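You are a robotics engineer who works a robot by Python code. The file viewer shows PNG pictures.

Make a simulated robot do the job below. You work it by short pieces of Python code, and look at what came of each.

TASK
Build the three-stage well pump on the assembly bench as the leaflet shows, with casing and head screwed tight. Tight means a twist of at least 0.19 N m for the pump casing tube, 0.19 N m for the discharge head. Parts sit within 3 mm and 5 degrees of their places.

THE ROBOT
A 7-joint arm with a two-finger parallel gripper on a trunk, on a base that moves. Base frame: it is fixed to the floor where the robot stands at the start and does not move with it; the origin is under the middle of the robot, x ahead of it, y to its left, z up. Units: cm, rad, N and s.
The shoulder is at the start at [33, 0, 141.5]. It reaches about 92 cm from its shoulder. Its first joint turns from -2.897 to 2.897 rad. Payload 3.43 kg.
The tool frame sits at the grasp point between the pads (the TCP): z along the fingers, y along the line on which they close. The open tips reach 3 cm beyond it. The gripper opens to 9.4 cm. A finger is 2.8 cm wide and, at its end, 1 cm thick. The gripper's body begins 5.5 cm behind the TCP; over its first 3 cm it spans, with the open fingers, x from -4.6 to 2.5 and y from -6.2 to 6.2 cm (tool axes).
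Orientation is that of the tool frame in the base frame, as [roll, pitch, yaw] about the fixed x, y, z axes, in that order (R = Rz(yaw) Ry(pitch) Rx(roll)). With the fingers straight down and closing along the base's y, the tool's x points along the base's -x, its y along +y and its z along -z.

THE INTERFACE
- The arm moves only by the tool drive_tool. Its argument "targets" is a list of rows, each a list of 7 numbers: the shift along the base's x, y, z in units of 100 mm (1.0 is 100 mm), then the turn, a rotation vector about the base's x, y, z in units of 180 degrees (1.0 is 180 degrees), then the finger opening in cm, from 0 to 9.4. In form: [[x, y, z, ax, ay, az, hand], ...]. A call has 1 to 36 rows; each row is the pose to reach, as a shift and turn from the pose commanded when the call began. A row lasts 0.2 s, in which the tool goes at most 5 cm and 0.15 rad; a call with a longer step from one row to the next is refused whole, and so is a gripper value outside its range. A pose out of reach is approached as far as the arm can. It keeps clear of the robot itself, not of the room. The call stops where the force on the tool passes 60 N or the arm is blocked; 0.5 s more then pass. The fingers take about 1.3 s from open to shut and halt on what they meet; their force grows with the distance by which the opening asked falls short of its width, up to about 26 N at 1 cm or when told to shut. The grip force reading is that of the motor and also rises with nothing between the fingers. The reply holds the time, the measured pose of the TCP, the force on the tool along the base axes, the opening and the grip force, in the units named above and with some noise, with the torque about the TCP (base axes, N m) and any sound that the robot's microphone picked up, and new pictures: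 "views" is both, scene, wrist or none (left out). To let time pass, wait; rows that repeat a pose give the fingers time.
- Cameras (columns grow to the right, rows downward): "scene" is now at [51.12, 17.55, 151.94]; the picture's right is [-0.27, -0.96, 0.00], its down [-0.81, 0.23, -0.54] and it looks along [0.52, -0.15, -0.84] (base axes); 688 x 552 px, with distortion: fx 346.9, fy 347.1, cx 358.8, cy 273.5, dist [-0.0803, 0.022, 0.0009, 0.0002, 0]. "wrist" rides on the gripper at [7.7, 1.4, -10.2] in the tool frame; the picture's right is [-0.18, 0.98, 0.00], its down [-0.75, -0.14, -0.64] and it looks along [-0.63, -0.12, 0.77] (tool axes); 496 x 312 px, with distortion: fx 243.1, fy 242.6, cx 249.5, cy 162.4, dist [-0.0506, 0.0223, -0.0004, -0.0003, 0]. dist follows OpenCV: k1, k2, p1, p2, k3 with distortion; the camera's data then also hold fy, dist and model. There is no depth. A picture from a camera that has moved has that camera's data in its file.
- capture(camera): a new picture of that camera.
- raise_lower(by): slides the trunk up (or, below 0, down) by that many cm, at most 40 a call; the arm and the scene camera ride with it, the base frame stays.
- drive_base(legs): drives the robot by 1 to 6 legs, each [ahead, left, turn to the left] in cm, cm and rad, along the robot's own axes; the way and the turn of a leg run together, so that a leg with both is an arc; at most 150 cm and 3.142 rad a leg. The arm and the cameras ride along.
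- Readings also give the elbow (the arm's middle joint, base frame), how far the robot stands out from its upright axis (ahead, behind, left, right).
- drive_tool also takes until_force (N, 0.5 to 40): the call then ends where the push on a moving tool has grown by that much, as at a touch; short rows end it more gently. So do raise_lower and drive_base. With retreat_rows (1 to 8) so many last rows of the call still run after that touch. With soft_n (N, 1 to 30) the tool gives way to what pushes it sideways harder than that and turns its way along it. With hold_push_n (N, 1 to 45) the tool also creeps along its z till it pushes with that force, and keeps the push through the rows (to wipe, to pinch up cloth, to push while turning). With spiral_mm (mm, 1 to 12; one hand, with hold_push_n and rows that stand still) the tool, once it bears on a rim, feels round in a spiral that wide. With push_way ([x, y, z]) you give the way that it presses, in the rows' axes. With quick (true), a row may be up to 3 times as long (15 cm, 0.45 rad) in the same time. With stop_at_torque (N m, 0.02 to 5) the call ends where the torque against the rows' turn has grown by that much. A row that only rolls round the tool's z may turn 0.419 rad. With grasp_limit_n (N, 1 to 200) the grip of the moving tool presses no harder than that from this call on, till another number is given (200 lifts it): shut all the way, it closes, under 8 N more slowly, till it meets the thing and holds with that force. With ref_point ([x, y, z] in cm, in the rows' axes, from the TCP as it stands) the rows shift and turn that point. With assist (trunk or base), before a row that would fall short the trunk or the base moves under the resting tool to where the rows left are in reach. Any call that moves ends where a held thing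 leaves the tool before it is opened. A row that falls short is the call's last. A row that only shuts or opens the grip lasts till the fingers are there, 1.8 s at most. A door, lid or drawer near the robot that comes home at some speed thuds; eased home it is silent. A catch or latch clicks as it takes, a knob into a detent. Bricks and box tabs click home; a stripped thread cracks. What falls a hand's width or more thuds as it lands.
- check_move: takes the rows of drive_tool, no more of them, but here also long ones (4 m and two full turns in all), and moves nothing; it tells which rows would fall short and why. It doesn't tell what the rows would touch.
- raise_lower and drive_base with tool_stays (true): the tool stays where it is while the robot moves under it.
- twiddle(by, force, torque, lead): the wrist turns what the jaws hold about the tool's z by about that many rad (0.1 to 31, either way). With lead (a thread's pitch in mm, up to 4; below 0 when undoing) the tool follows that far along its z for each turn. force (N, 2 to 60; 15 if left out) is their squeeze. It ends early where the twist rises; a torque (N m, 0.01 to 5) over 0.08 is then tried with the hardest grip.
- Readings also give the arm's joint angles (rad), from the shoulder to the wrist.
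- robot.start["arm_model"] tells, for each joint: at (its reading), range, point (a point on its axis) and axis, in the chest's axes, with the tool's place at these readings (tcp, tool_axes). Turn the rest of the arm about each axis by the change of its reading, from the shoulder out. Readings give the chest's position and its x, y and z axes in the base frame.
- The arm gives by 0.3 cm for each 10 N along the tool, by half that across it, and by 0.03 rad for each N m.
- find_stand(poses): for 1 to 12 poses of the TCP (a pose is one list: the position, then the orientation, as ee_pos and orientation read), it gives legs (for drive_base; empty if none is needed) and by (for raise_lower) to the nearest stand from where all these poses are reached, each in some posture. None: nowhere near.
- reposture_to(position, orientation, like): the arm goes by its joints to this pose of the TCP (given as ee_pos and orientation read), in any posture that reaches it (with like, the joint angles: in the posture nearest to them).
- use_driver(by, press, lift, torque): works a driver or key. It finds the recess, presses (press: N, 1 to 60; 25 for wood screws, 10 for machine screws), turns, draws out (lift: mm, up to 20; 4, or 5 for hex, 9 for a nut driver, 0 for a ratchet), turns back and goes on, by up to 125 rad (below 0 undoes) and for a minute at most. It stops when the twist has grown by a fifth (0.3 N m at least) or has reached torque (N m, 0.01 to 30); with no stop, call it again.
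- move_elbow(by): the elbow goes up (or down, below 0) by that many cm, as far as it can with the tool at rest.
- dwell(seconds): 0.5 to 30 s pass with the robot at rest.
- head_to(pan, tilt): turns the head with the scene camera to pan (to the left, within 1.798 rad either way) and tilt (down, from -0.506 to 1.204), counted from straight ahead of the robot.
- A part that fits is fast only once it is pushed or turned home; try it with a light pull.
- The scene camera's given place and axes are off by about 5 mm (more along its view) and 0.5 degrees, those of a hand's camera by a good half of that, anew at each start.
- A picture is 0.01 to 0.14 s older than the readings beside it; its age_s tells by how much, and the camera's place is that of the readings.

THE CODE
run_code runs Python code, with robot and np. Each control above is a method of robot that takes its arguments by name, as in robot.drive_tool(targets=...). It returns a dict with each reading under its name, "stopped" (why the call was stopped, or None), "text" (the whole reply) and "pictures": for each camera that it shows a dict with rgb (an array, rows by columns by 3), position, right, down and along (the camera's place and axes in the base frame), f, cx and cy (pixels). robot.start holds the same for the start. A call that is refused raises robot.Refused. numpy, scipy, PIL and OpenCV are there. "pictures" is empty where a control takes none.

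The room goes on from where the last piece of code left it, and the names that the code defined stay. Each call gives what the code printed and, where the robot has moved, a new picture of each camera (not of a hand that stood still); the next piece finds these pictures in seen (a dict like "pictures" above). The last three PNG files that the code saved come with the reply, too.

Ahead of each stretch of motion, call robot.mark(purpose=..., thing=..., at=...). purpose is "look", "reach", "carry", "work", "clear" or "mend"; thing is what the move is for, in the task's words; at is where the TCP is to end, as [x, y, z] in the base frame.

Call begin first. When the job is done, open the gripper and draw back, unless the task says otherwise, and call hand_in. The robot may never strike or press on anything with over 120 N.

Request:
begin()

```text
The code runs in /workdir/runs/start0.
time_s: 0.0
ee_pos: [56.89, -33.16, 111.39]
orientation: [-3.141, 0.0, -3.142]
wrist_force: [-0.4, 0.1, 0.4]
moment: [-0.01, -0.02, 0.02]
opening: 9.4
gripper_force: 0.1
joint angles: [-0.037, 1.038, 1.391, 1.906, -1.103, -1.888, -1.745]
elbow: [65.39, -2.41, 123.39]
trunk travel left (down, up): [-61.0, 0.0]
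robot x, y, heading: [0.14, -0.07, -0.0]
stands out: [73.1, 45.0, 29.0, 39.5]
chest position: [33.09, 0.06, 141.56]
chest axes: [[1.0, 0.0, -0.0002], [0.0, 1.0, 0.0], [0.0002, 0.0, 1.0]]
head pan, tilt: [-0.276, 1.0]
at 0 s; pictures: scene, wrist
```

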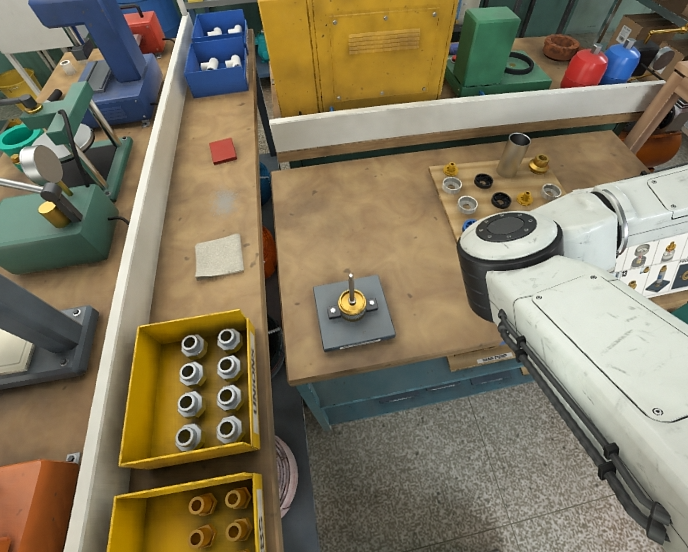

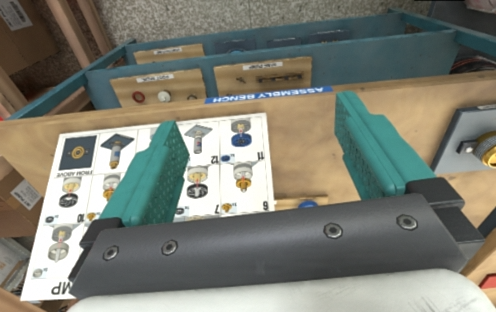

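```python
import numpy as np, cv2
from PIL import Image
s=robot.start
for k,v in s.items():
    if k not in('pictures',): print(k, v)
for c,p in s['pictures'].items():
    print(c,{k:v for k,v in p.items() if k!='rgb'})
def save(img,name,box=None,z=2):
    if box is not None:
        x0,y0,x1,y1=box; img=img[y0:y1,x0:x1]
    Image.fromarray(cv2.resize(img,None,fx=z,fy=z,interpolation=cv2.INTER_CUBIC)).save(name)
save(s['pictures']['scene']['rgb'],'a.png',z=2)
save(s['pictures']['wrist']['rgb'][::-1,::-1].copy(),'b.png',z=3)
```

```text
stopped None
text time_s: 0.0
ee_pos: [56.89, -33.16, 111.39]
orientation: [-3.141, 0.0, -3.142]
wrist_force: [-0.4, 0.1, 0.4]
moment: [-0.01, -0.02, 0.02]
opening: 9.4
gripper_force: 0.1
joint angles: [-0.037, 1.038, 1.391, 1.906, -1.103, -1.888, -1.745]
elbow: [65.39, -2.41, 123.39]
trunk travel left (down, up): [-61.0, 0.0]
robot x, y, heading: [0.14, -0.07, -0.0]
stands out: [73.1, 45.0, 29.0, 39.5]
chest position: [33.09, 0.06, 141.56]
chest axes: [[1.0, 0.0, -0.0002], [0.0, 1.0, 0.0], [0.0002, 0.0, 1.0]]
head pan, tilt: [-0.276, 1.0]
time_s 0.0
ee_pos [56.89, -33.16, 111.39]
orientation [-3.141, 0.0, -3.142]
wrist_force [-0.4, 0.1, 0.4]
moment [-0.01, -0.02, 0.02]
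opening 9.4
gripper_force 0.1
joint angles [-0.037, 1.038, 1.391, 1.906, -1.103, -1.888, -1.745]
elbow [65.39, -2.41, 123.39]
trunk travel left (down, up) [-61.0, 0.0]
robot x, y, heading [0.14, -0.07, -0.0]
stands out [73.1, 45.0, 29.0, 39.5]
chest position [33.09, 0.06, 141.56]
chest axes [[1.0, 0.0, -0.0002], [0.0, 1.0, 0.0], [0.0002, 0.0, 1.0]]
head pan, tilt [-0.276, 1.0]
arm_model {'at': [-0.037, 1.03795, 1.39173, 1.90625, -1.1027, -1.8888, -1.74481], 'range': [[-2.86234, 2.86234], [-1.15192, 2.16421], [-2.56563, 2.56563], [0.03491, 2.56563], [-2.86234, 2.86234], [-2.00713, 2.00713], [-3.00197, 3.00197]], 'point': [[-0.03, 0.0, 10.03], [-0.03, 0.0, 0.03], [9.55, 0.36, -5.62], [32.39, -2.49, -18.23], [33.87, -13.44, -16.56], [23.84, -33.27, -9.57], [23.84, -33.26, -16.57]], 'axis': [[0.0002, 0.0, -1.0], [0.0369, -0.9993, 0.0], [0.8609, 0.0318, -0.5078], [-0.4927, -0.1965, -0.8477], [-0.1637, -0.9359, 0.3121], [-0.985, 0.1724, 0.0004], [-0.0003, 0.0006, -1.0]], 'slides': [False, False, False, False, False, False, False], 'tcp': [23.84, -33.25, -30.07], 'tool_axes': [[-1.0, -0.0007, 0.0003], [-0.0007, 1.0, 0.0006], [-0.0003, 0.0006, -1.0]]}
scene {'position': array([ 51.12,  17.55, 151.94]), 'right': array([-0.2729, -0.962 ,  0.    ]), 'down': array([-0.8099,  0.2297, -0.5397]), 'along': array([ 0.5192, -0.1473, -0.8419]), 'f': 346.9, 'cx': 358.8, 'cy': 273.5, 'fy': 347.1, 'dist': array([-0.0803,  0.022 ,  0.0009,  0.0002,  0.    ]), 'model': 'radial', 'age_s': 0.035}
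wrist {'position': array([ 49.2 , -31.91, 121.55]), 'right': array([1.834e-01, 9.830e-01, 2.000e-04]), 'down': array([ 0.755 , -0.141 ,  0.6404]), 'along': array([ 0.6296, -0.1174, -0.768 ]), 'f': 243.1, 'cx': 249.5, 'cy': 162.4, 'fy': 242.6, 'dist': array([-0.0506,  0.0223, -0.0004, -0.0003,  0.    ]), 'model': 'radial', 'age_s': 0.017}
at 0 s; pictures: a.png, b.png
```

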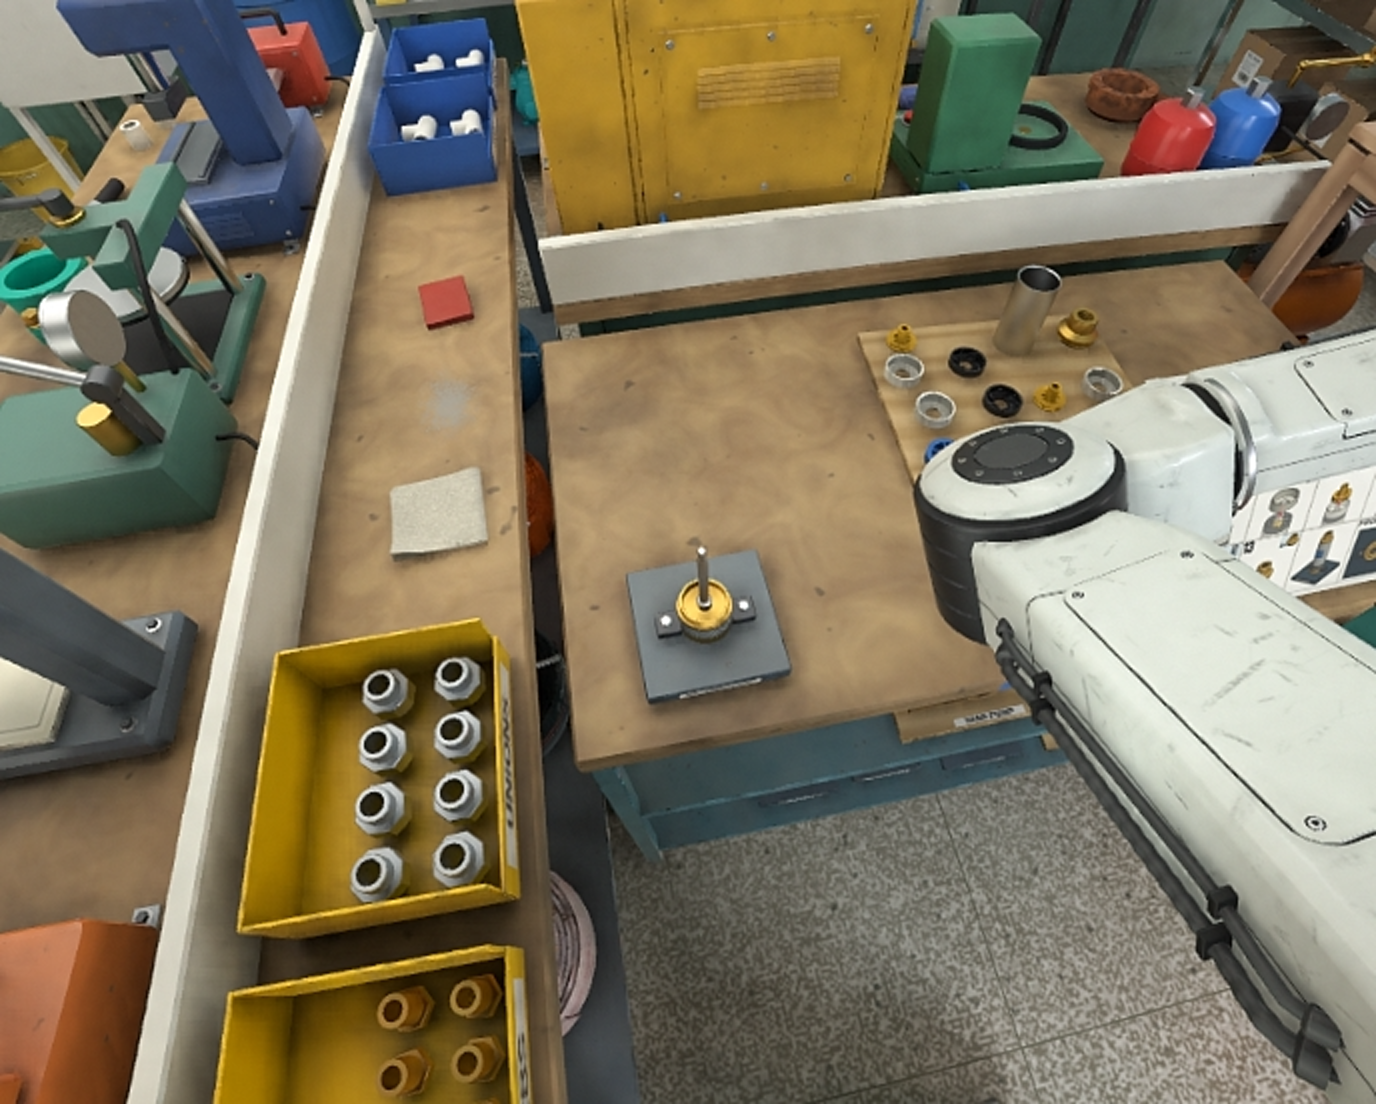

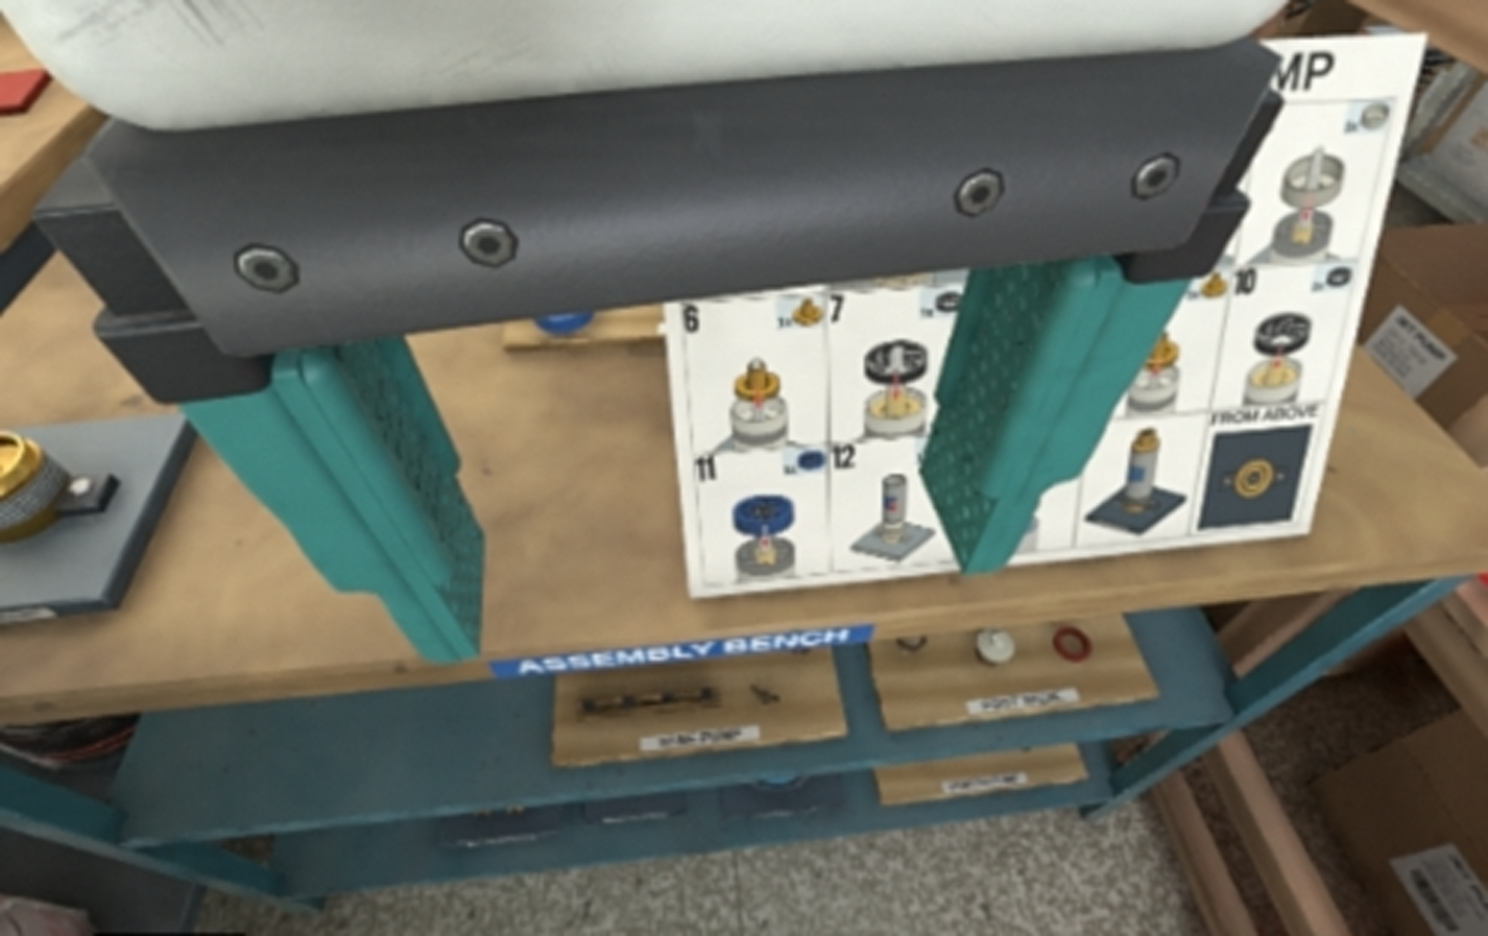

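```python
def K(p): return np.array([[p['f'],0,p['cx']],[0,p.get('fy',p['f']),p['cy']],[0,0,1.]])
def Rc(p): return np.array([p['right'],p['down'],p['along']],float)
def ray(p,u,v):
    n=cv2.undistortPointsIter(np.array([[[u,v]]],float),K(p),np.array(p['dist'],float),None,None,(cv2.TERM_CRITERIA_COUNT|cv2.TERM_CRITERIA_EPS,100,1e-10))[0,0]
    d=Rc(p).T@np.array([n[0],n[1],1.]); return np.array(p['position'],float), d/np.linalg.norm(d)
def onz(p,u,v,z):
    o,d=ray(p,u,v); return o+d*(z-o[2])/d[2]
def proj(p,P):
    P=np.atleast_2d(np.array(P,float)); c=(P-np.array(p['position']))@Rc(p).T
    uv,_=cv2.projectPoints(c,np.zeros(3),np.zeros(3),K(p),np.array(p['dist'],float)); return uv[:,0,:]
def tri(obs):
    A=np.zeros((3,3));b=np.zeros(3);rs=[]
    for p,u,v in obs:
        o,d=ray(p,u,v);M=np.eye(3)-np.outer(d,d);A+=M;b+=M@o;rs.append((o,M))
    X=np.linalg.solve(A,b); return X,[round(float(np.linalg.norm(M@(X-o))),2) for o,M in rs]
np.set_printoptions(precision=2,suppress=True,linewidth=150)
S0=s['pictures']['scene'];W0=s['pictures']['wrist']
def wb(x,y,z=3): return (495-( (x+.5)/z-.5), 311-((y+.5)/z-.5))
def sa(x,y,z=2): return ((x+.5)/z-.5,(y+.5)/z-.5)
print('bolt',tri([(S0,*sa(744,605)),(W0,*wb(82,487))]))
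print('plate far right',tri([(S0,*sa(755,549)),(W0,*wb(188,415))]))
print('plate near right',tri([(S0,*sa(790,668)),(W0,*wb(108,598))]))
print('blue',tri([(S0,*sa(940,455)),(W0,*wb(563,315))]))
save(S0['rgb'],'a.png',(420,120,580,250),z=7)
save(S0['rgb'],'b.png',(300,260,410,360),z=8)
```

```text
bolt (array([84.54,  5.13, 84.33]), [0.26, 0.26])
plate far right (array([92.01,  1.47, 82.71]), [0.37, 0.37])
plate near right (array([76.91,  2.2 , 82.27]), [0.25, 0.25])
blue (array([ 99.63, -26.44,  81.83]), [0.67, 0.67])
at 0 s; pictures: a.png, b.png
```

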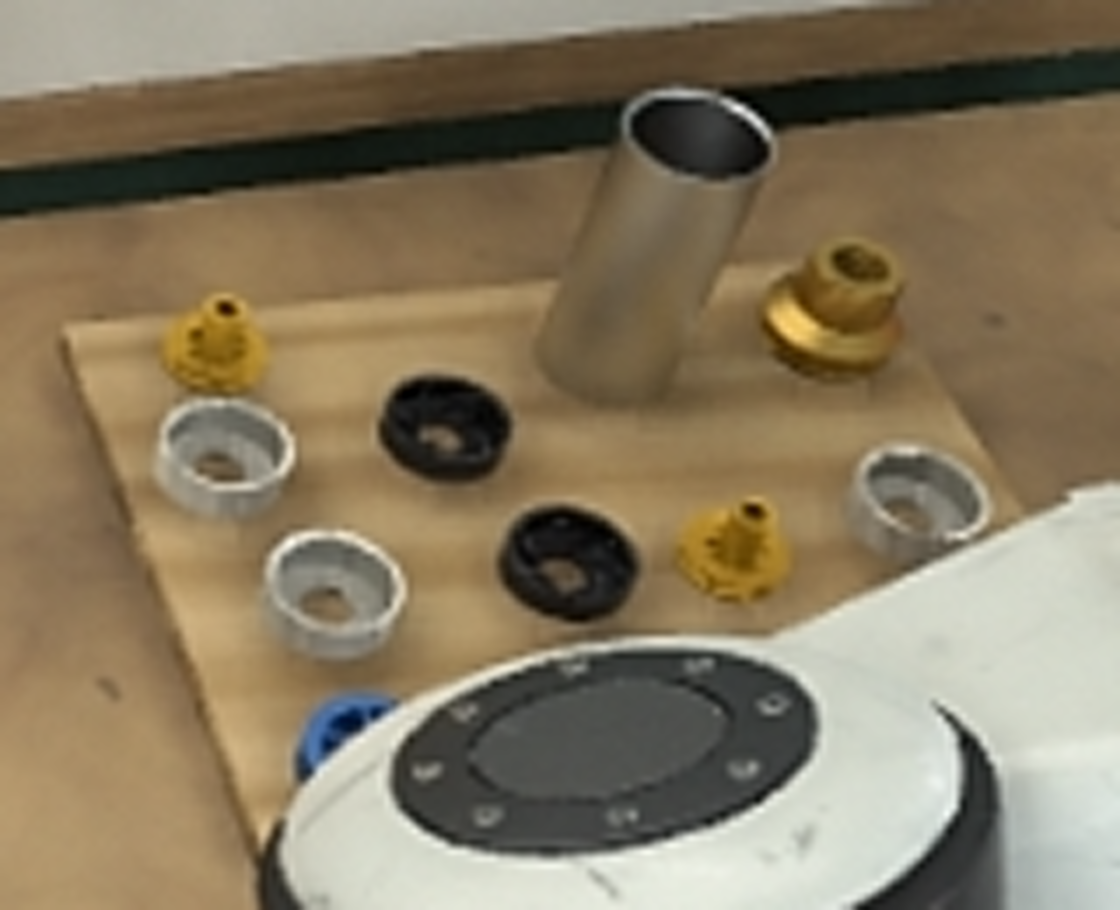

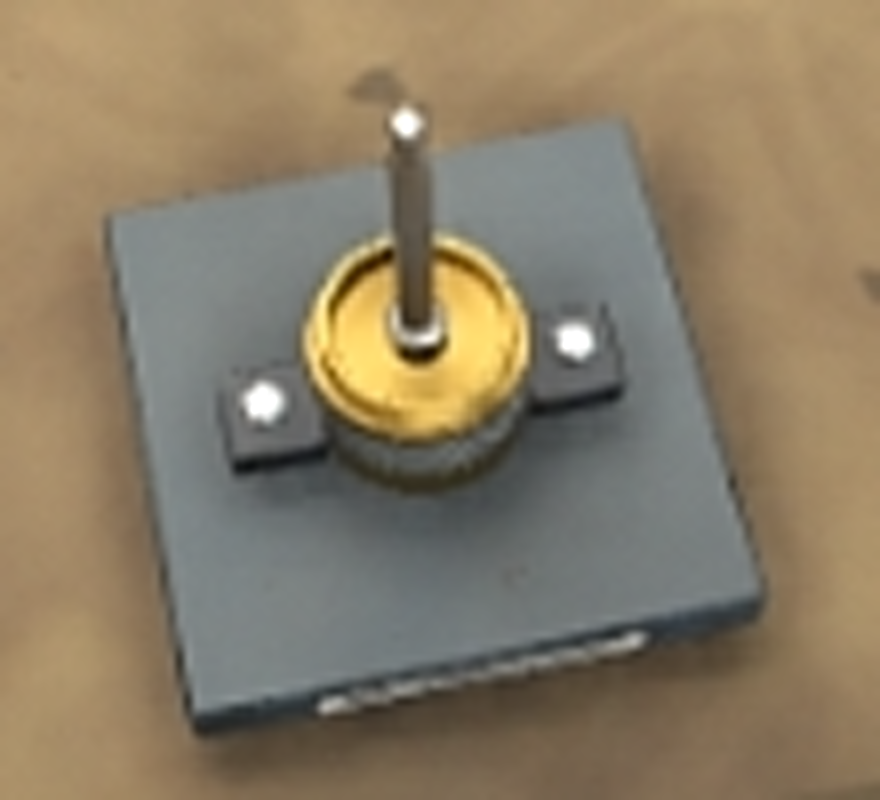

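```python
def cr(x,y,x0,y0,z): return (x0+(x+.5)/z-.5,y0+(y+.5)/z-.5)
for n,(x,y,z) in dict(imp1=(215,355,82.5),bowl1=(225,445,84),bowl2=(335,580,84),dif1=(445,420,83),dif2=(570,555,83),imp2=(735,555,82.5),bowl3=(920,492,84),tube=(608,355,82),head=(832,320,83.5),blue=(360,735,83.5),traycorner=(62,325,82)).items():
    print(n,onz(S0,*cr(x,y,420,120,7),z))
for n,(x,y) in dict(bl=(545,345),fl=(580,765),f2=(1000,682),br=(1225,262)).items(): print(n,onz(S0,*sa(x,y),81))
for n,(x,y) in dict(l1=(690,597),l2=(1310,533),l3=(1425,33),l4=(665,305),edge=(875,625),edge2=(0,700),edge3=(1488,560),tray=(505,345)).items(): print(n,onz(W0,*wb(x,y),81))
print('leaf feat 9',tri([(S0,*sa(1342,491)),(W0,*wb(1160,348))]))
print('leaf feat 6',tri([(S0,*sa(1342,491)),(W0,*wb(757,380))]))
print('left bench', onz(S0,*sa(550,1000),81),onz(S0,*sa(525,400),81))
save(S0['rgb'],'a.png',(600,220,688,320),z=10)
```

```text
imp1 [121.7  -30.86  82.5 ]
bowl1 [115.07 -27.93  84.  ]
bowl2 [107.01 -28.94  84.  ]
dif1 [115.02 -38.23  83.  ]
dif2 [106.63 -39.48  83.  ]
imp2 [105.29 -46.55  82.5 ]
bowl3 [105.32 -54.68  84.  ]
tube [117.86 -48.01  82.  ]
head [116.01 -57.54  83.5 ]
blue [ 99.92 -26.67  83.5 ]
traycorner [125.72 -25.54  82.  ]
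bl [137.13  20.45  81.  ]
fl [73.38 25.88 81.  ]
f2 [ 69.63 -19.8   81.  ]
br [128.2  -97.54  81.  ]
l1 [ 71.06 -32.99  81.  ]
l2 [ 67.95 -74.59  81.  ]
l3 [ 141.38 -150.81   81.  ]
l4 [ 99.37 -34.87  81.  ]
edge [ 67.13 -43.69  81.  ]
edge2 [71.59  7.02 81.  ]
edge3 [ 63.88 -84.8   81.  ]
tray [ 96.75 -21.25  81.  ]
leaf feat 9 (array([ 75.26, -61.72,  93.48]), [0.2, 0.2])
leaf feat 6 (array([ 65.67, -36.21, 109.3 ]), [3.38, 3.38])
left bench [53.55 32.21 81.  ] [126.35  24.77  81.  ]
at 0 s; pictures: a.png
```

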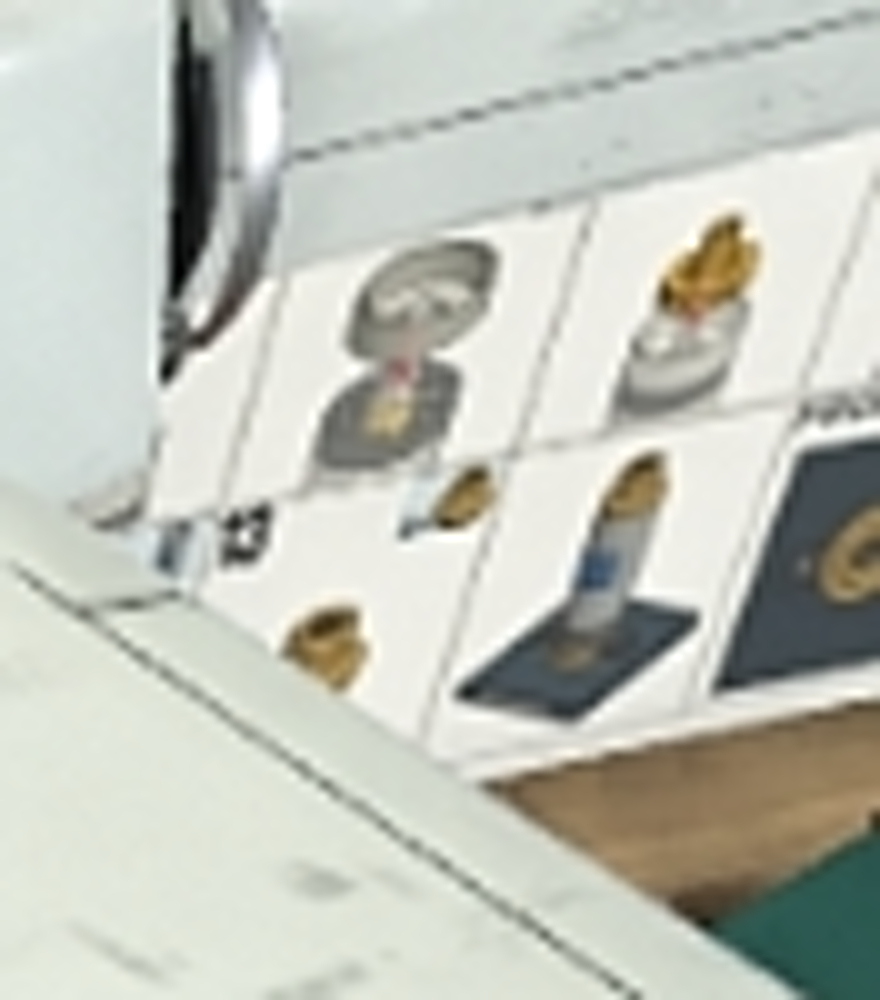

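```python
for u in (300,400,500,600): print([onz(S0,u,551,z) for z in (0,20,35)])
print('leg foot',onz(S0,*sa(655,860),0))
print('leg foot W',onz(W0,*wb(315,908),0), onz(W0,*wb(1090,815),0))
from scipy.spatial.transform import Rotation as Rot
AM=s['arm_model']
def fk(q,chest=np.array([33.09,0.06,141.56]),hd=0.):
    R=np.eye(3);t=np.zeros(3);pts=[]
    for i in range(7):
        p=np.array(AM['point'][i]);a=np.array(AM['axis'][i]);a=a/np.linalg.norm(a)
        pts.append(R@p+t)
        Ri=Rot.from_rotvec(a*(q[i]-AM['at'][i])).as_matrix()
        t=t+R@(p-Ri@p);R=R@Ri
    tcp=R@np.array(AM['tcp'])+t
    C=Rot.from_euler('z',hd).as_matrix()
    return np.array(pts)@C.T+chest, C@tcp+chest, C@R@np.array(AM['tool_axes']).T
print(fk([0,0,0,0,0,0,0],np.zeros(3)))
for q4 in (0.035,0.2,0.3,0.4,0.6,0.8,2.5): print(q4,np.linalg.norm(fk([0,0,0,q4,0,0,0],np.zeros(3))[0][5]))
D=[np.pi,0,np.pi]
poses=[[84.5,9.5,88]+D,[84.5,9.5,116]+D,[121.7,-30.9,85]+D,[116,-57.5,86]+D,[117.9,-48,92]+D,[100,-26.7,85]+D,[117.9,-48,108]+D]
print(robot.find_stand(poses=poses))
# leaflet plane
A=onz(W0,*wb(690,597),81);B=onz(W0,*wb(1310,533),81);C=np.array([75.26,-61.72,93.48])
n=np.cross(B-A,C-A);n/=np.linalg.norm(n)
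o,d=ray(W0,*wb(1425,33));print('top right',o+d*((A-o)@n)/(d@n),n)
```

```text
[array([38.18, 42.91,  0.  ]), array([39.89, 39.57, 20.  ]), array([41.16, 37.07, 35.  ])]
[array([28.58,  8.77,  0.  ]), array([31.54,  9.93, 20.  ]), array([33.77, 10.8 , 35.  ])]
[array([ 18.23, -25.42,   0.  ]), array([ 22.56, -19.76,  20.  ]), array([ 25.81, -15.52,  35.  ])]
[array([  7.37, -60.16,   0.  ]), array([ 13.13, -49.93,  20.  ]), array([ 17.45, -42.26,  35.  ])]
leg foot [75.44 24.06  0.  ]
leg foot W [74.64 25.47  0.  ] [ 65.79 -90.45   0.  ]
(array([[ -0.03,   0.  ,  10.03],
       [ -0.03,   0.  ,   0.03],
       [ -0.03,   0.01, -11.1 ],
       [  3.73,   0.01, -37.07],
       [ -0.02,   0.01, -47.6 ],
       [ -0.01,  -6.46, -69.98],
       [ -0.02,  -6.45, -76.98]]), array([ -0.01,  -6.45, -90.48]), array([[-1., -0.,  0.],
       [-0.,  1.,  0.],
       [-0.,  0., -1.]]))
0.035 70.39787332035438
0.2 70.67439791612475
0.3 70.61076011197562
0.4 70.37272131790682
0.6 69.37635649578327
0.8 67.69563078586907
2.5 30.126827323758004
{'stopped': None, 'text': 'legs: [[37.5, -30.0, 0.0]]\nby: -10.0', 'legs': [[37.5, -30.0, 0.0]], 'by': -10.0, 'pictures': {}}
top right [ 81.44 -73.5  107.37] [-0.89  0.07  0.45]
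at 0 s; pictures: scene, wrist
```

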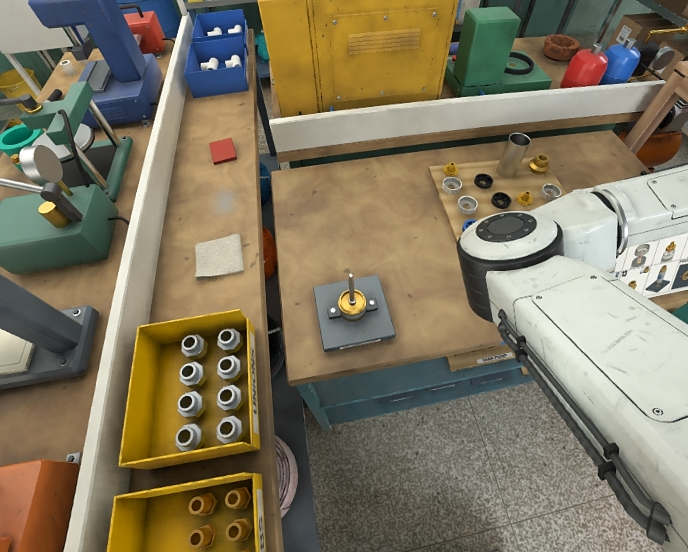

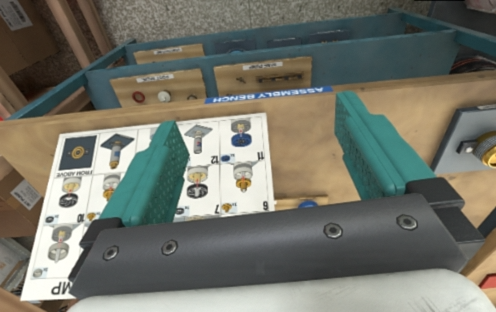

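```python
from scipy.spatial.transform import Slerp
LAST=dict(s)
LOG=[]
def Rof(r): return Rot.from_euler('xyz',r['orientation'])
def brief(r):
    print('t',r.get('time_s'),'pos',r.get('ee_pos'),'ori',r.get('orientation'),'F',r.get('wrist_force'),'M',r.get('moment'),'open',r.get('opening'),'gf',r.get('gripper_force'),'\n  q',r.get('joint angles'),'elbow',r.get('elbow'),'stopped',r.get('stopped'))
def upd(r):
    global LAST
    if 'ee_pos' in r: LAST=r
    return r
def DOWN(yaw=0.): return Rot.from_euler('z',yaw)*Rot.from_euler('xyz',[np.pi,0,np.pi])
def rows_for(way,p0,R0,g0,step=3.5,astep=0.12,blend=0):
    # way: list of (pos,Rot,grip); eased, corners rounded
    P=[np.array(p0,float)]+[np.array(w[0],float) for w in way]
    Rs=[R0]+[w[1] for w in way];G=[g0]+[w[2] for w in way]
    L=[max(np.linalg.norm(P[i+1]-P[i])/step,(Rs[i+1]*Rs[i].inv()).magnitude()/astep,1e-3) for i in range(len(way))]
    S=np.r_[0,np.cumsum(L)];T=S[-1]
    n=int(np.ceil(T+1.2)) if T>1 else (2 if T>.4 else 1)
    w=np.ones(n)
    if n>=3: w[0]=.5;w[-1]=.35
    ss=np.cumsum(w)/w.sum()*T
    sl=Slerp(S,Rot.concatenate(Rs));rows=[]
    for k,x in enumerate(ss):
        x=min(x,T)
        b=min(blend,x,T-x)
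        xs=np.linspace(x-b,x+b,9)
        p=np.array([np.interp(xs,S,[q[j] for q in P]).mean() for j in range(3)])
        rv=(sl(x)*R0.inv()).as_rotvec()
        rows.append([*map(float,(p-P[0])/10),*map(float,rv/np.pi),float(np.clip(np.interp(x,S,G),0,9.4))])
    return rows
CMD=dict(p=np.array(s['ee_pos']),R=Rof(s),g=9.4)
def go(way,step=3.5,astep=0.12,blend=0,check=False,quiet=False,**kw):
    rows=rows_for(way,CMD['p'],CMD['R'],CMD['g'],step,astep,blend)
    if check:
        r=robot.check_move(targets=rows);print(len(rows),r['text']);return r
    r=upd(robot.drive_tool(targets=rows,**kw))
    if r['stopped']: CMD.update(p=np.array(r['ee_pos']),R=Rof(r),g=way[-1][2])
    else: CMD.update(p=np.array(way[-1][0],float),R=way[-1][1],g=way[-1][2])
    if not quiet: brief(r)
    return r
def snap(cam,n=6):
    ps=[robot.capture(camera=cam) for _ in range(n)]
    pp=[p['pictures'][cam] for p in ps]
    o=dict(pp[-1]);o['rgb']=np.clip(np.mean([p['rgb'].astype(float) for p in pp],0)+.5,0,255).astype(np.uint8)
    for k in('position','right','down','along'): o[k]=np.mean([p[k] for p in pp],0)
    o['raw']=ps
    return o
t=snap('wrist',3);print([ (k) for k in t['raw'][0].keys()]);print([p['text'] for p in t['raw']][0]);print([p['pictures']['wrist']['position'] for p in t['raw']])
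Rl=Rot.from_euler('y',-25,degrees=True)*DOWN(0)
c=go([([73.3,-46,116],Rl,9.4)],check=True)
```

```text
['stopped', 'text', 'taken', 'pictures']
taken
[array([ 49.2 , -31.91, 121.55]), array([ 49.2 , -31.91, 121.55]), array([ 49.2 , -31.91, 121.55])]
8 every row is in reach
at 0 s; pictures: scene, wrist
```

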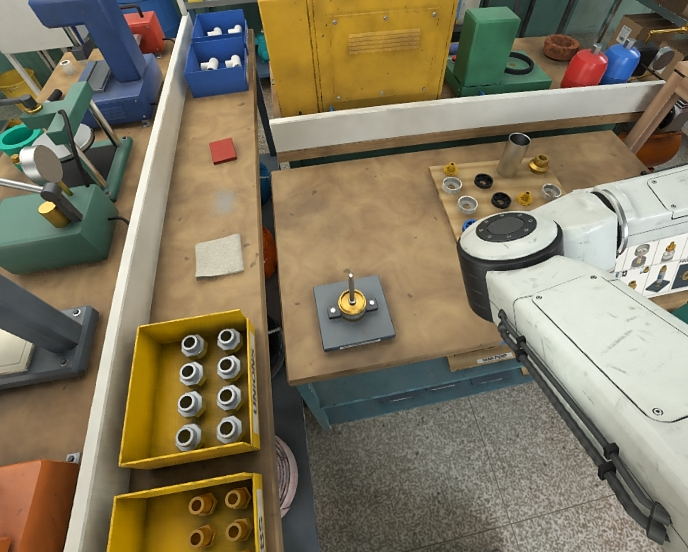

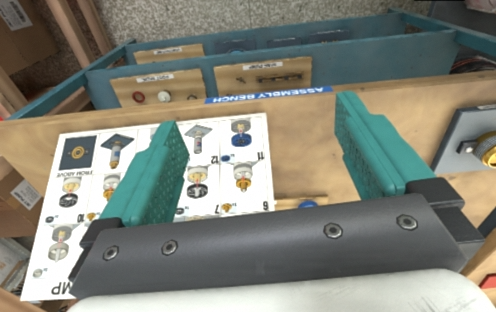

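```python
R0=Rof(s).as_matrix()
CAMT=R0.T@(W0['position']-np.array(s['ee_pos']));CAMR=Rc(W0)@R0
print(CAMT,CAMR)
def wcam(p,R):
    M=R.as_matrix();o=dict(W0);o['position']=np.array(p)+M@CAMT;X=CAMR@M.T;o['right'],o['down'],o['along']=X;return o
TR=np.array([81.44,-73.5,107.37]);up=TR-B
pts=[A+up,B+up,A+up*.62,B+up*.62,A+up*.31,B+up*.31]
for p,a in (([73.3,-46,116],25),([73.3,-48,116],20),([73.3,-48,117],15),([73,-48,118],10)):
    print(p,a,proj(wcam(p,Rot.from_euler('y',-a,degrees=True)*DOWN(0)),pts).round(0).tolist())
```

```text
[  7.69   1.24 -10.16] [[-0.18  0.98 -0.  ]
 [-0.76 -0.14 -0.64]
 [-0.63 -0.12  0.77]]
[73.3, -46, 116] 25 [[395.0, 109.0], [20.0, 153.0], [376.0, 2.0], [0.0, 55.0], [361.0, -85.0], [-20.0, -28.0]]
[73.3, -48, 116] 20 [[416.0, 118.0], [39.0, 159.0], [392.0, 17.0], [29.0, 65.0], [375.0, -61.0], [20.0, -8.0]]
[73.3, -48, 117] 15 [[413.0, 122.0], [46.0, 161.0], [386.0, 30.0], [44.0, 73.0], [367.0, -37.0], [42.0, 9.0]]
[73, -48, 118] 10 [[409.0, 130.0], [55.0, 165.0], [381.0, 45.0], [60.0, 84.0], [361.0, -13.0], [63.0, 28.0]]
at 0 s; pictures: none, as the robot has not moved
```

```python
Rl=Rot.from_euler('y',-17,degrees=True)*DOWN(0.08)
print(proj(wcam([74,-48,118],Rl),pts).round(0).tolist())
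robot.mark(purpose='look',thing='leaflet',at=[74,-48,118])
r=go([([74,-48,118],Rl,9.4)])
print(r['text'])
W1=snap('wrist',8)
im=W1['rgb'][::-1,::-1].copy()
save(im,'a.png',(60,130,290,312),z=6);save(im,'b.png',(260,130,490,312),z=6)
```

```text
[[403.0, 117.0], [28.0, 133.0], [384.0, 24.0], [28.0, 40.0], [371.0, -45.0], [27.0, -31.0]]
t 2.1 pos [73.95, -48.24, 117.96] ori [-3.121, 0.293, -3.058] F [-0.6, 0.4, -0.2] M [-0.02, -0.03, 0.01] open 9.4 gf 0.0 
  q [0.323, 1.438, 1.412, 1.154, -1.094, -1.627, -1.517] elbow [66.66, -15.54, 137.43] stopped None
time_s: 2.1
ee_pos: [73.95, -48.24, 117.96]
orientation: [-3.121, 0.293, -3.058]
wrist_force: [-0.6, 0.4, -0.2]
moment: [-0.02, -0.03, 0.01]
opening: 9.4
gripper_force: 0.0
joint angles: [0.323, 1.438, 1.412, 1.154, -1.094, -1.627, -1.517]
elbow: [66.66, -15.54, 137.43]
joints allow a turn about the tool's z of: [4.538, -1.571]
trunk travel left (down, up): [-61.0, 0.0]
robot x, y, heading: [0.14, -0.07, -0.0]
stands out: [79.2, 45.0, 29.0, 54.5]
chest position: [33.09, 0.05, 141.54]
chest axes: [[1.0, 0.0, -0.0002], [0.0, 1.0, 0.0001], [0.0002, -0.0001, 1.0]]
head pan, tilt: [-0.276, 1.0]
at 2 s; pictures: scene, wrist, a.png, b.png
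```

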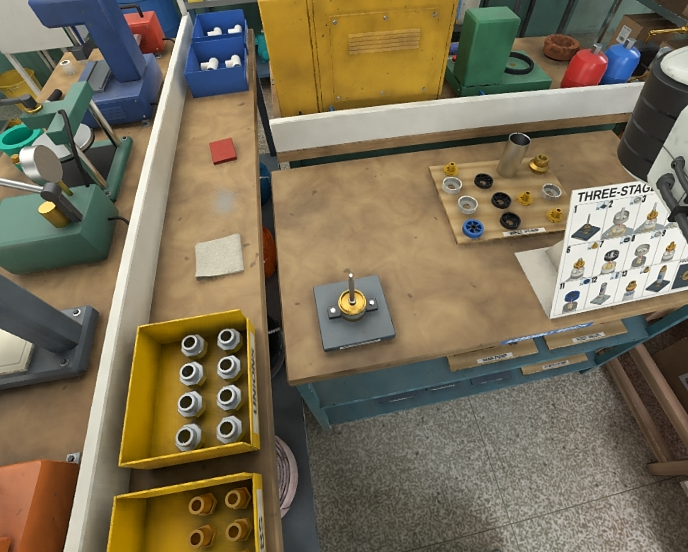

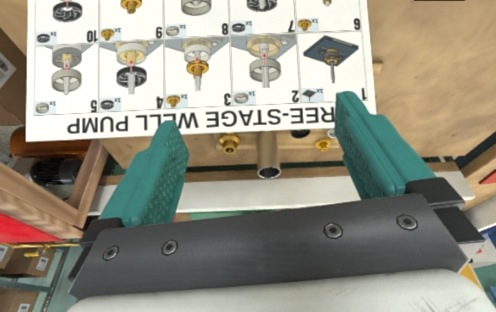

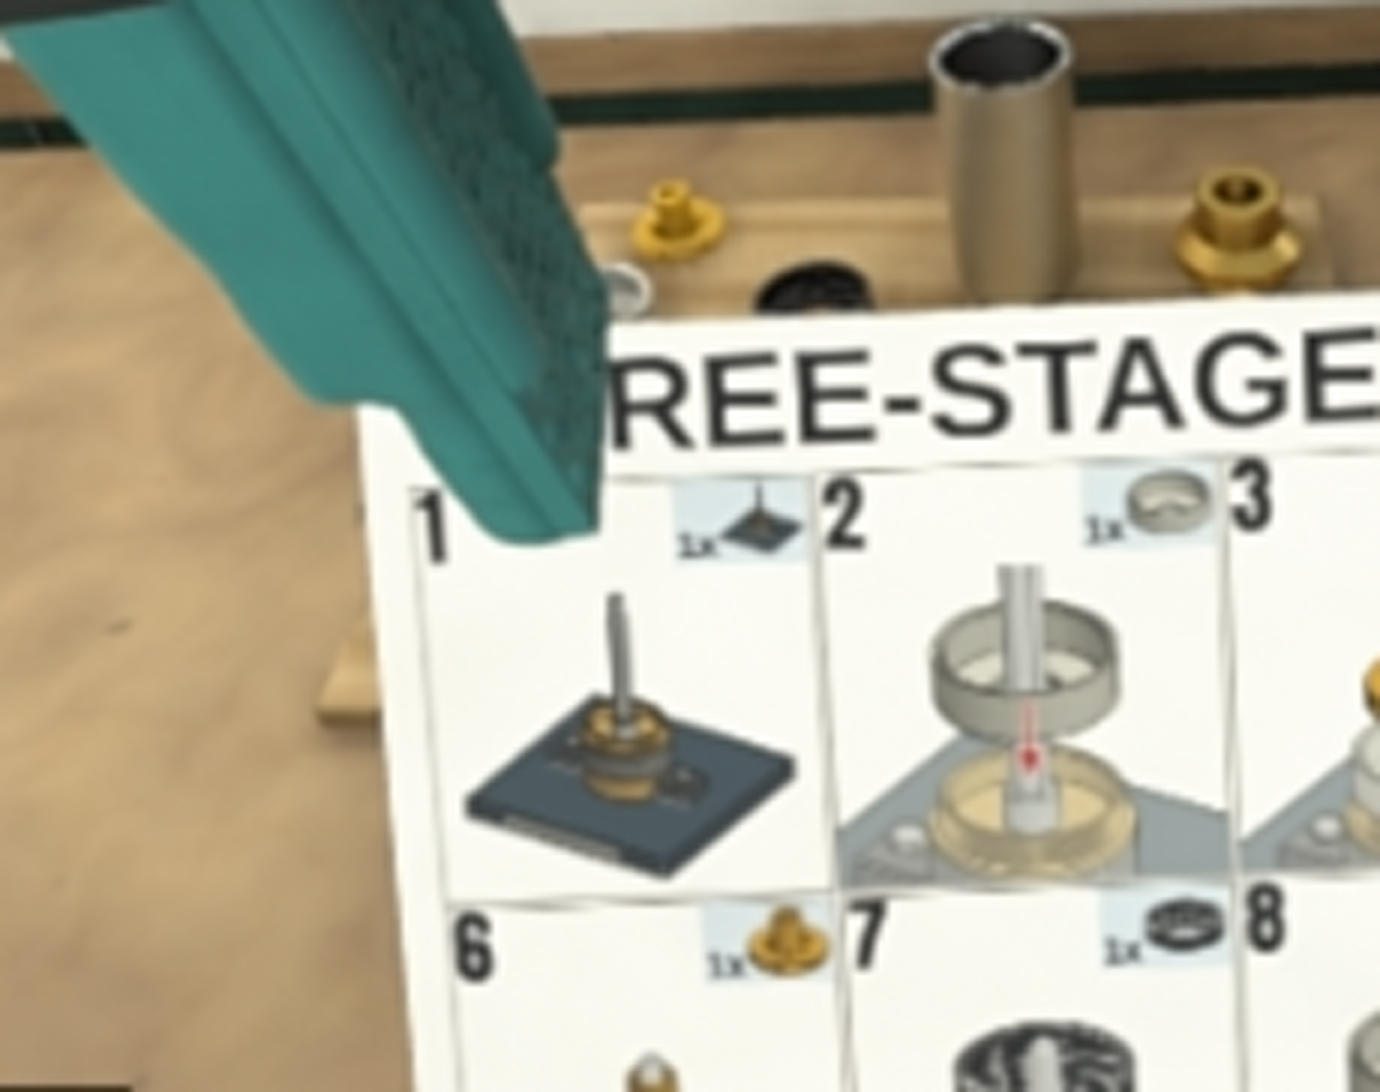

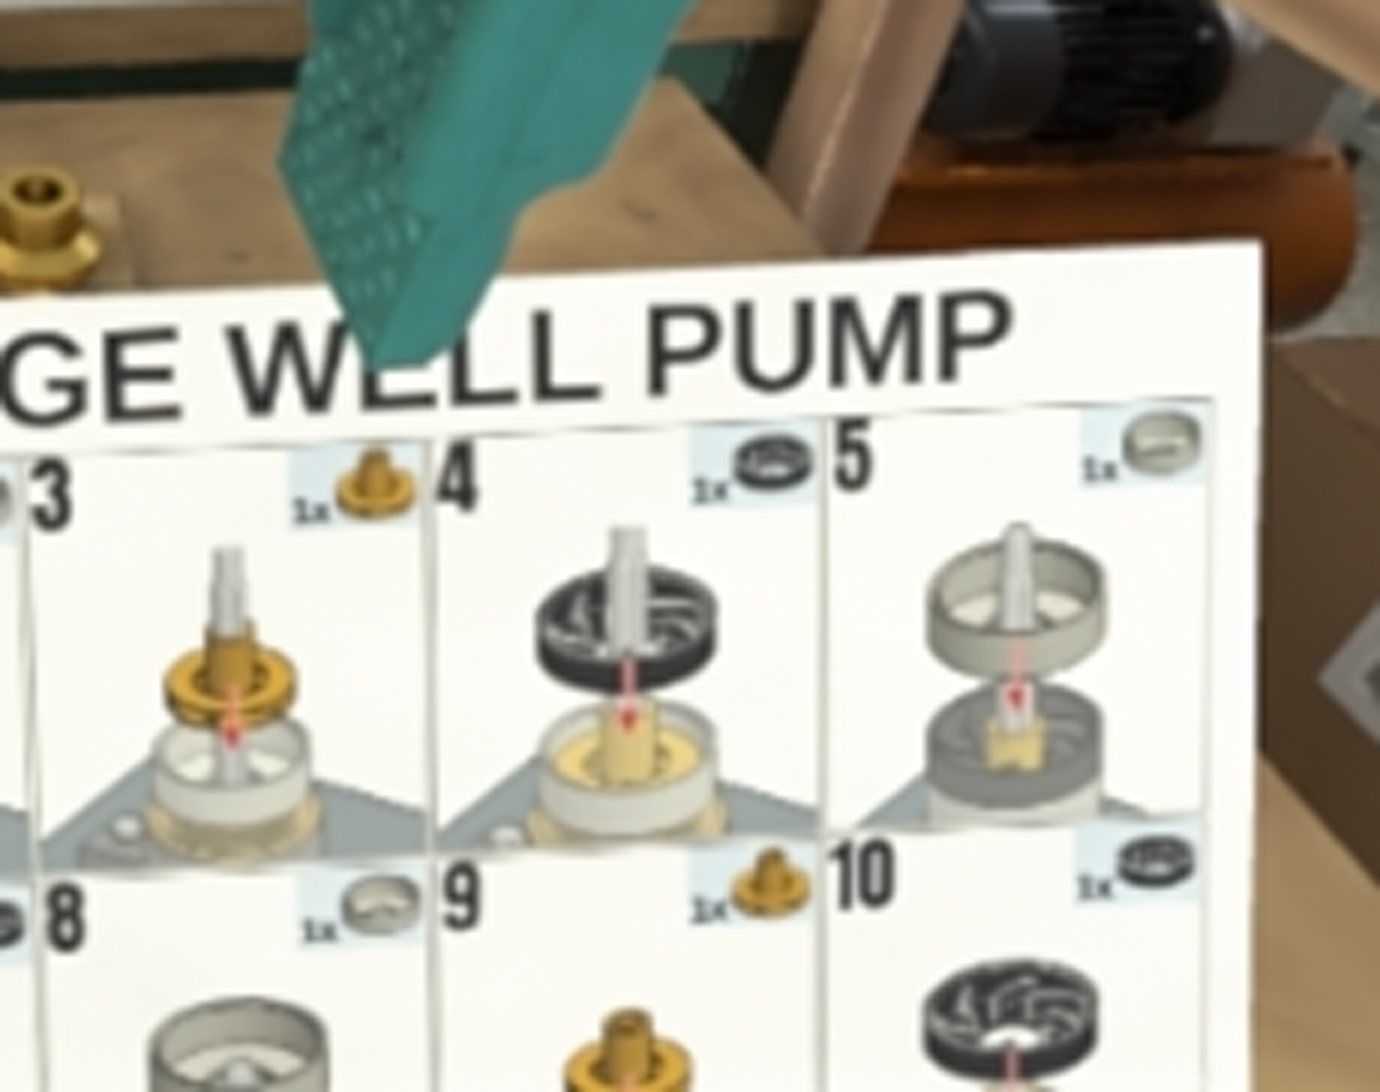

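```python
S1=snap('scene',10)
save(S1['rgb'],'a.png',(420,120,580,250),z=8)
save(S1['rgb'],'b.png',(510,175,688,325),z=7)
print('tube top',tri([(S1,*cr(698,135,420,120,7)),(W1,495-cr(1001,57,60,130,6)[0],311-cr(1001,57,60,130,6)[1])]))
print('head top',tri([(S1,*cr(858,266,420,120,7)),(W1,495-cr(1238,188,60,130,6)[0],311-cr(1238,188,60,130,6)[1])]))
print('imp top',tri([(S1,*cr(226,305,420,120,7)),(W1,495-cr(671,188,60,130,6)[0],311-cr(671,188,60,130,6)[1])]))
print('tray corner',tri([(S1,457,244),(W1,495-cr(318,712,60,130,6)[0],311-cr(318,712,60,130,6)[1])]))
print('leaf tr',tri([(W0,*wb(1425,33)),(W1,495-cr(1260,240,260,130,6)[0],311-cr(1260,240,260,130,6)[1])]))
```

```text
tube top (array([116.87, -46.78,  93.92]), [0.19, 0.19])
head top (array([115.39, -56.73,  86.93]), [0.08, 0.08])
imp top (array([121.36, -30.52,  85.39]), [0.09, 0.09])
tray corner (array([ 96.24, -21.36,  81.82]), [0.1, 0.1])
leaf tr (array([ 83.69, -76.43, 106.38]), [0.02, 0.02])
at 2 s; pictures: a.png, b.png
```

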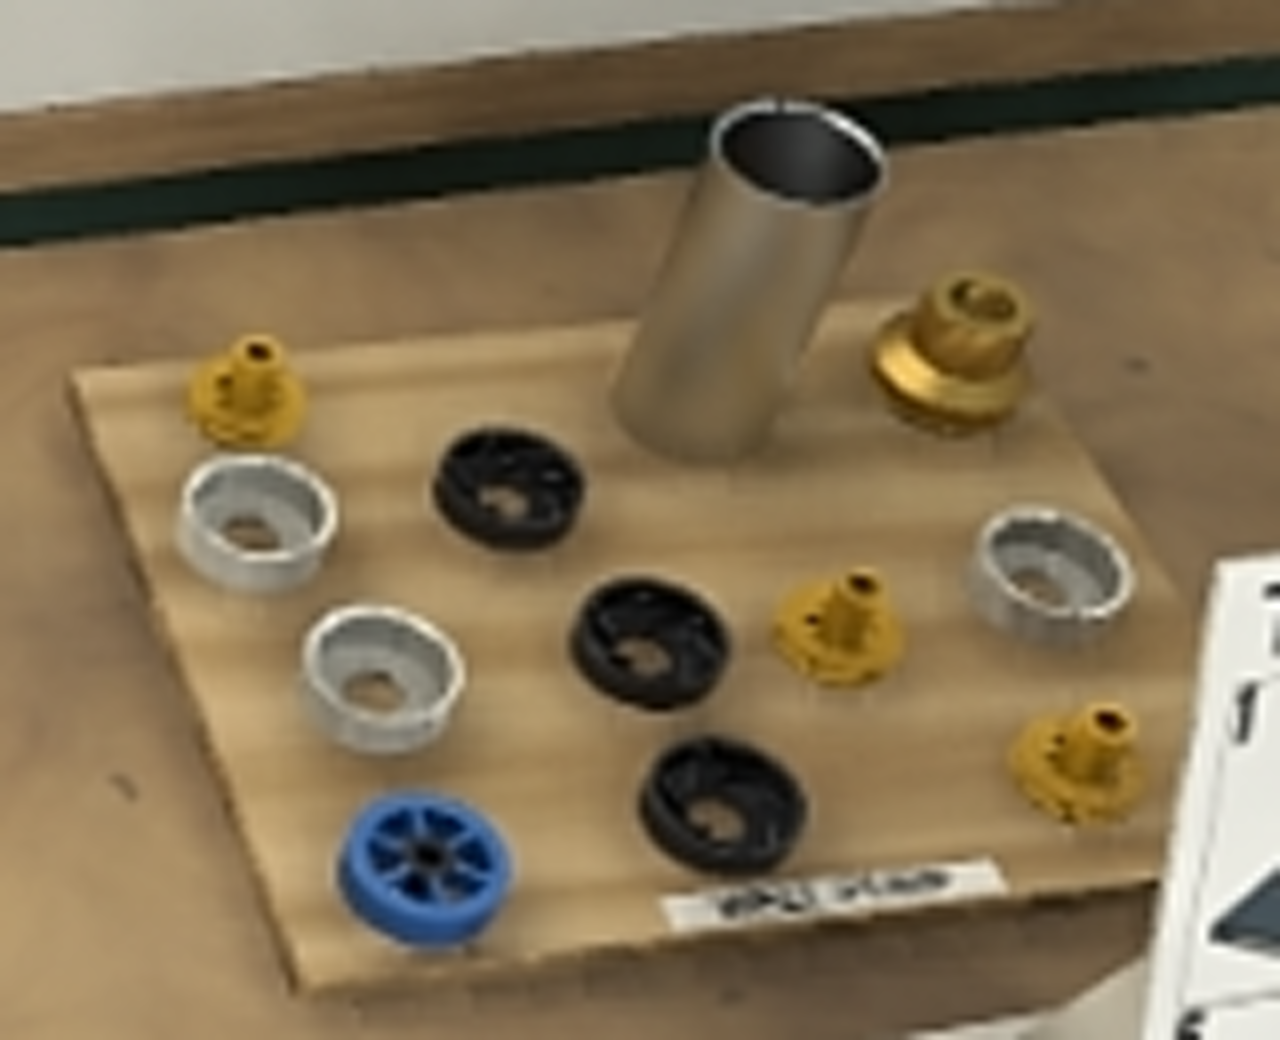

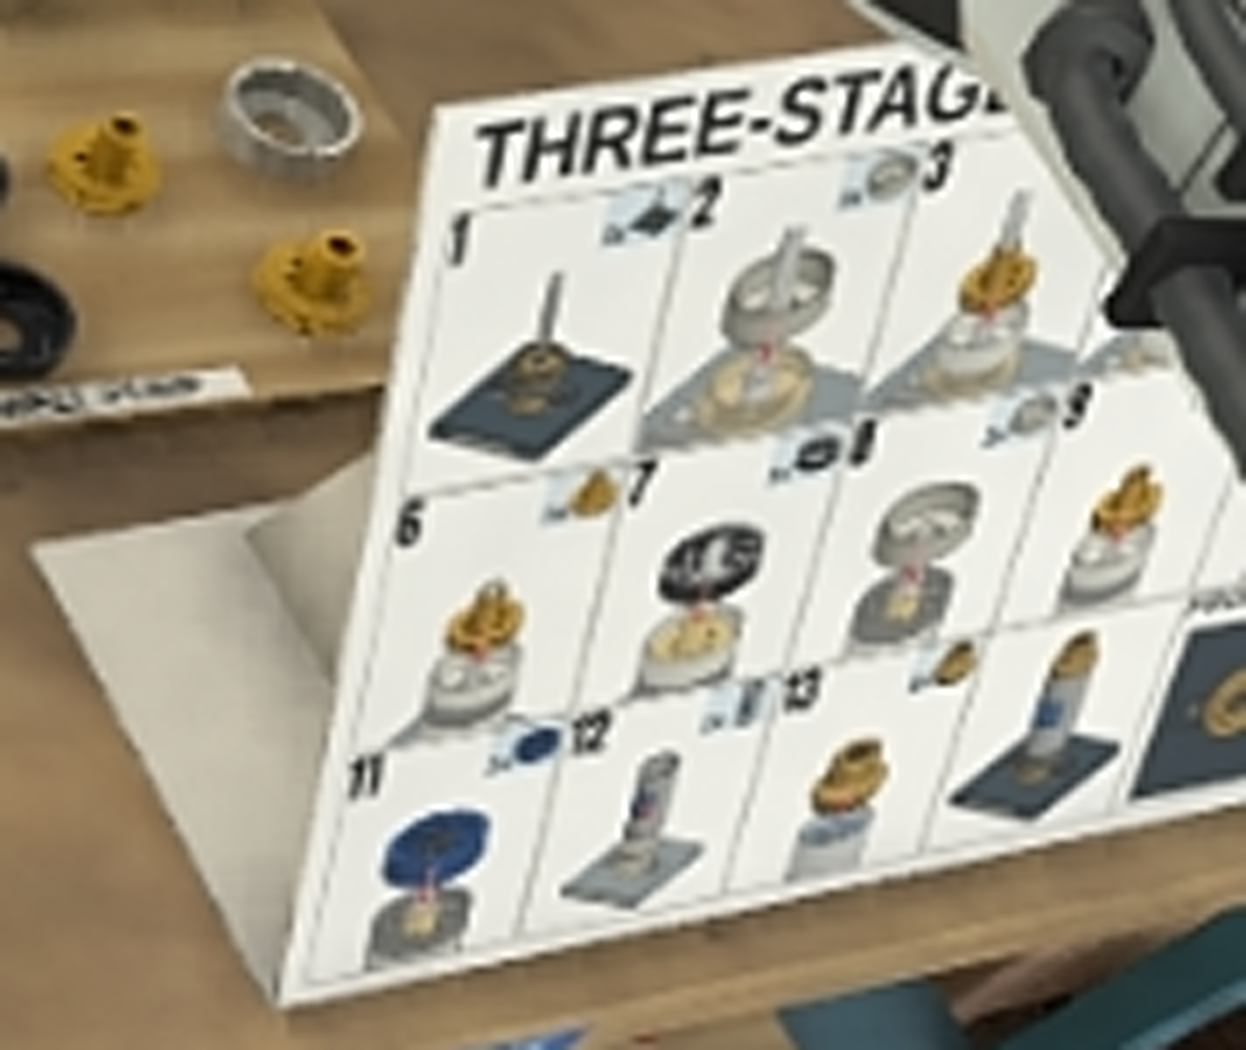

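```python
robot.mark(purpose='look',thing='floor in front of the assembly bench',at=[74,-48,118])
r=upd(robot.head_to(pan=-0.05,tilt=1.204))
S2=r['pictures']['scene'];print({k:v for k,v in S2.items() if k!='rgb'})
save(S2['rgb'],'a.png',z=2)
```

```text
{'position': array([ 49.95,  19.2 , 150.63]), 'right': array([-0.05, -1.  , -0.  ]), 'down': array([-0.93,  0.05, -0.36]), 'along': array([ 0.36, -0.02, -0.93]), 'f': 346.9, 'cx': 358.8, 'cy': 273.5, 'fy': 347.1, 'dist': array([-0.08,  0.02,  0.  ,  0.  ,  0.  ]), 'model': 'radial', 'age_s': 0.043}
at 3 s; pictures: scene, wrist, a.png
```

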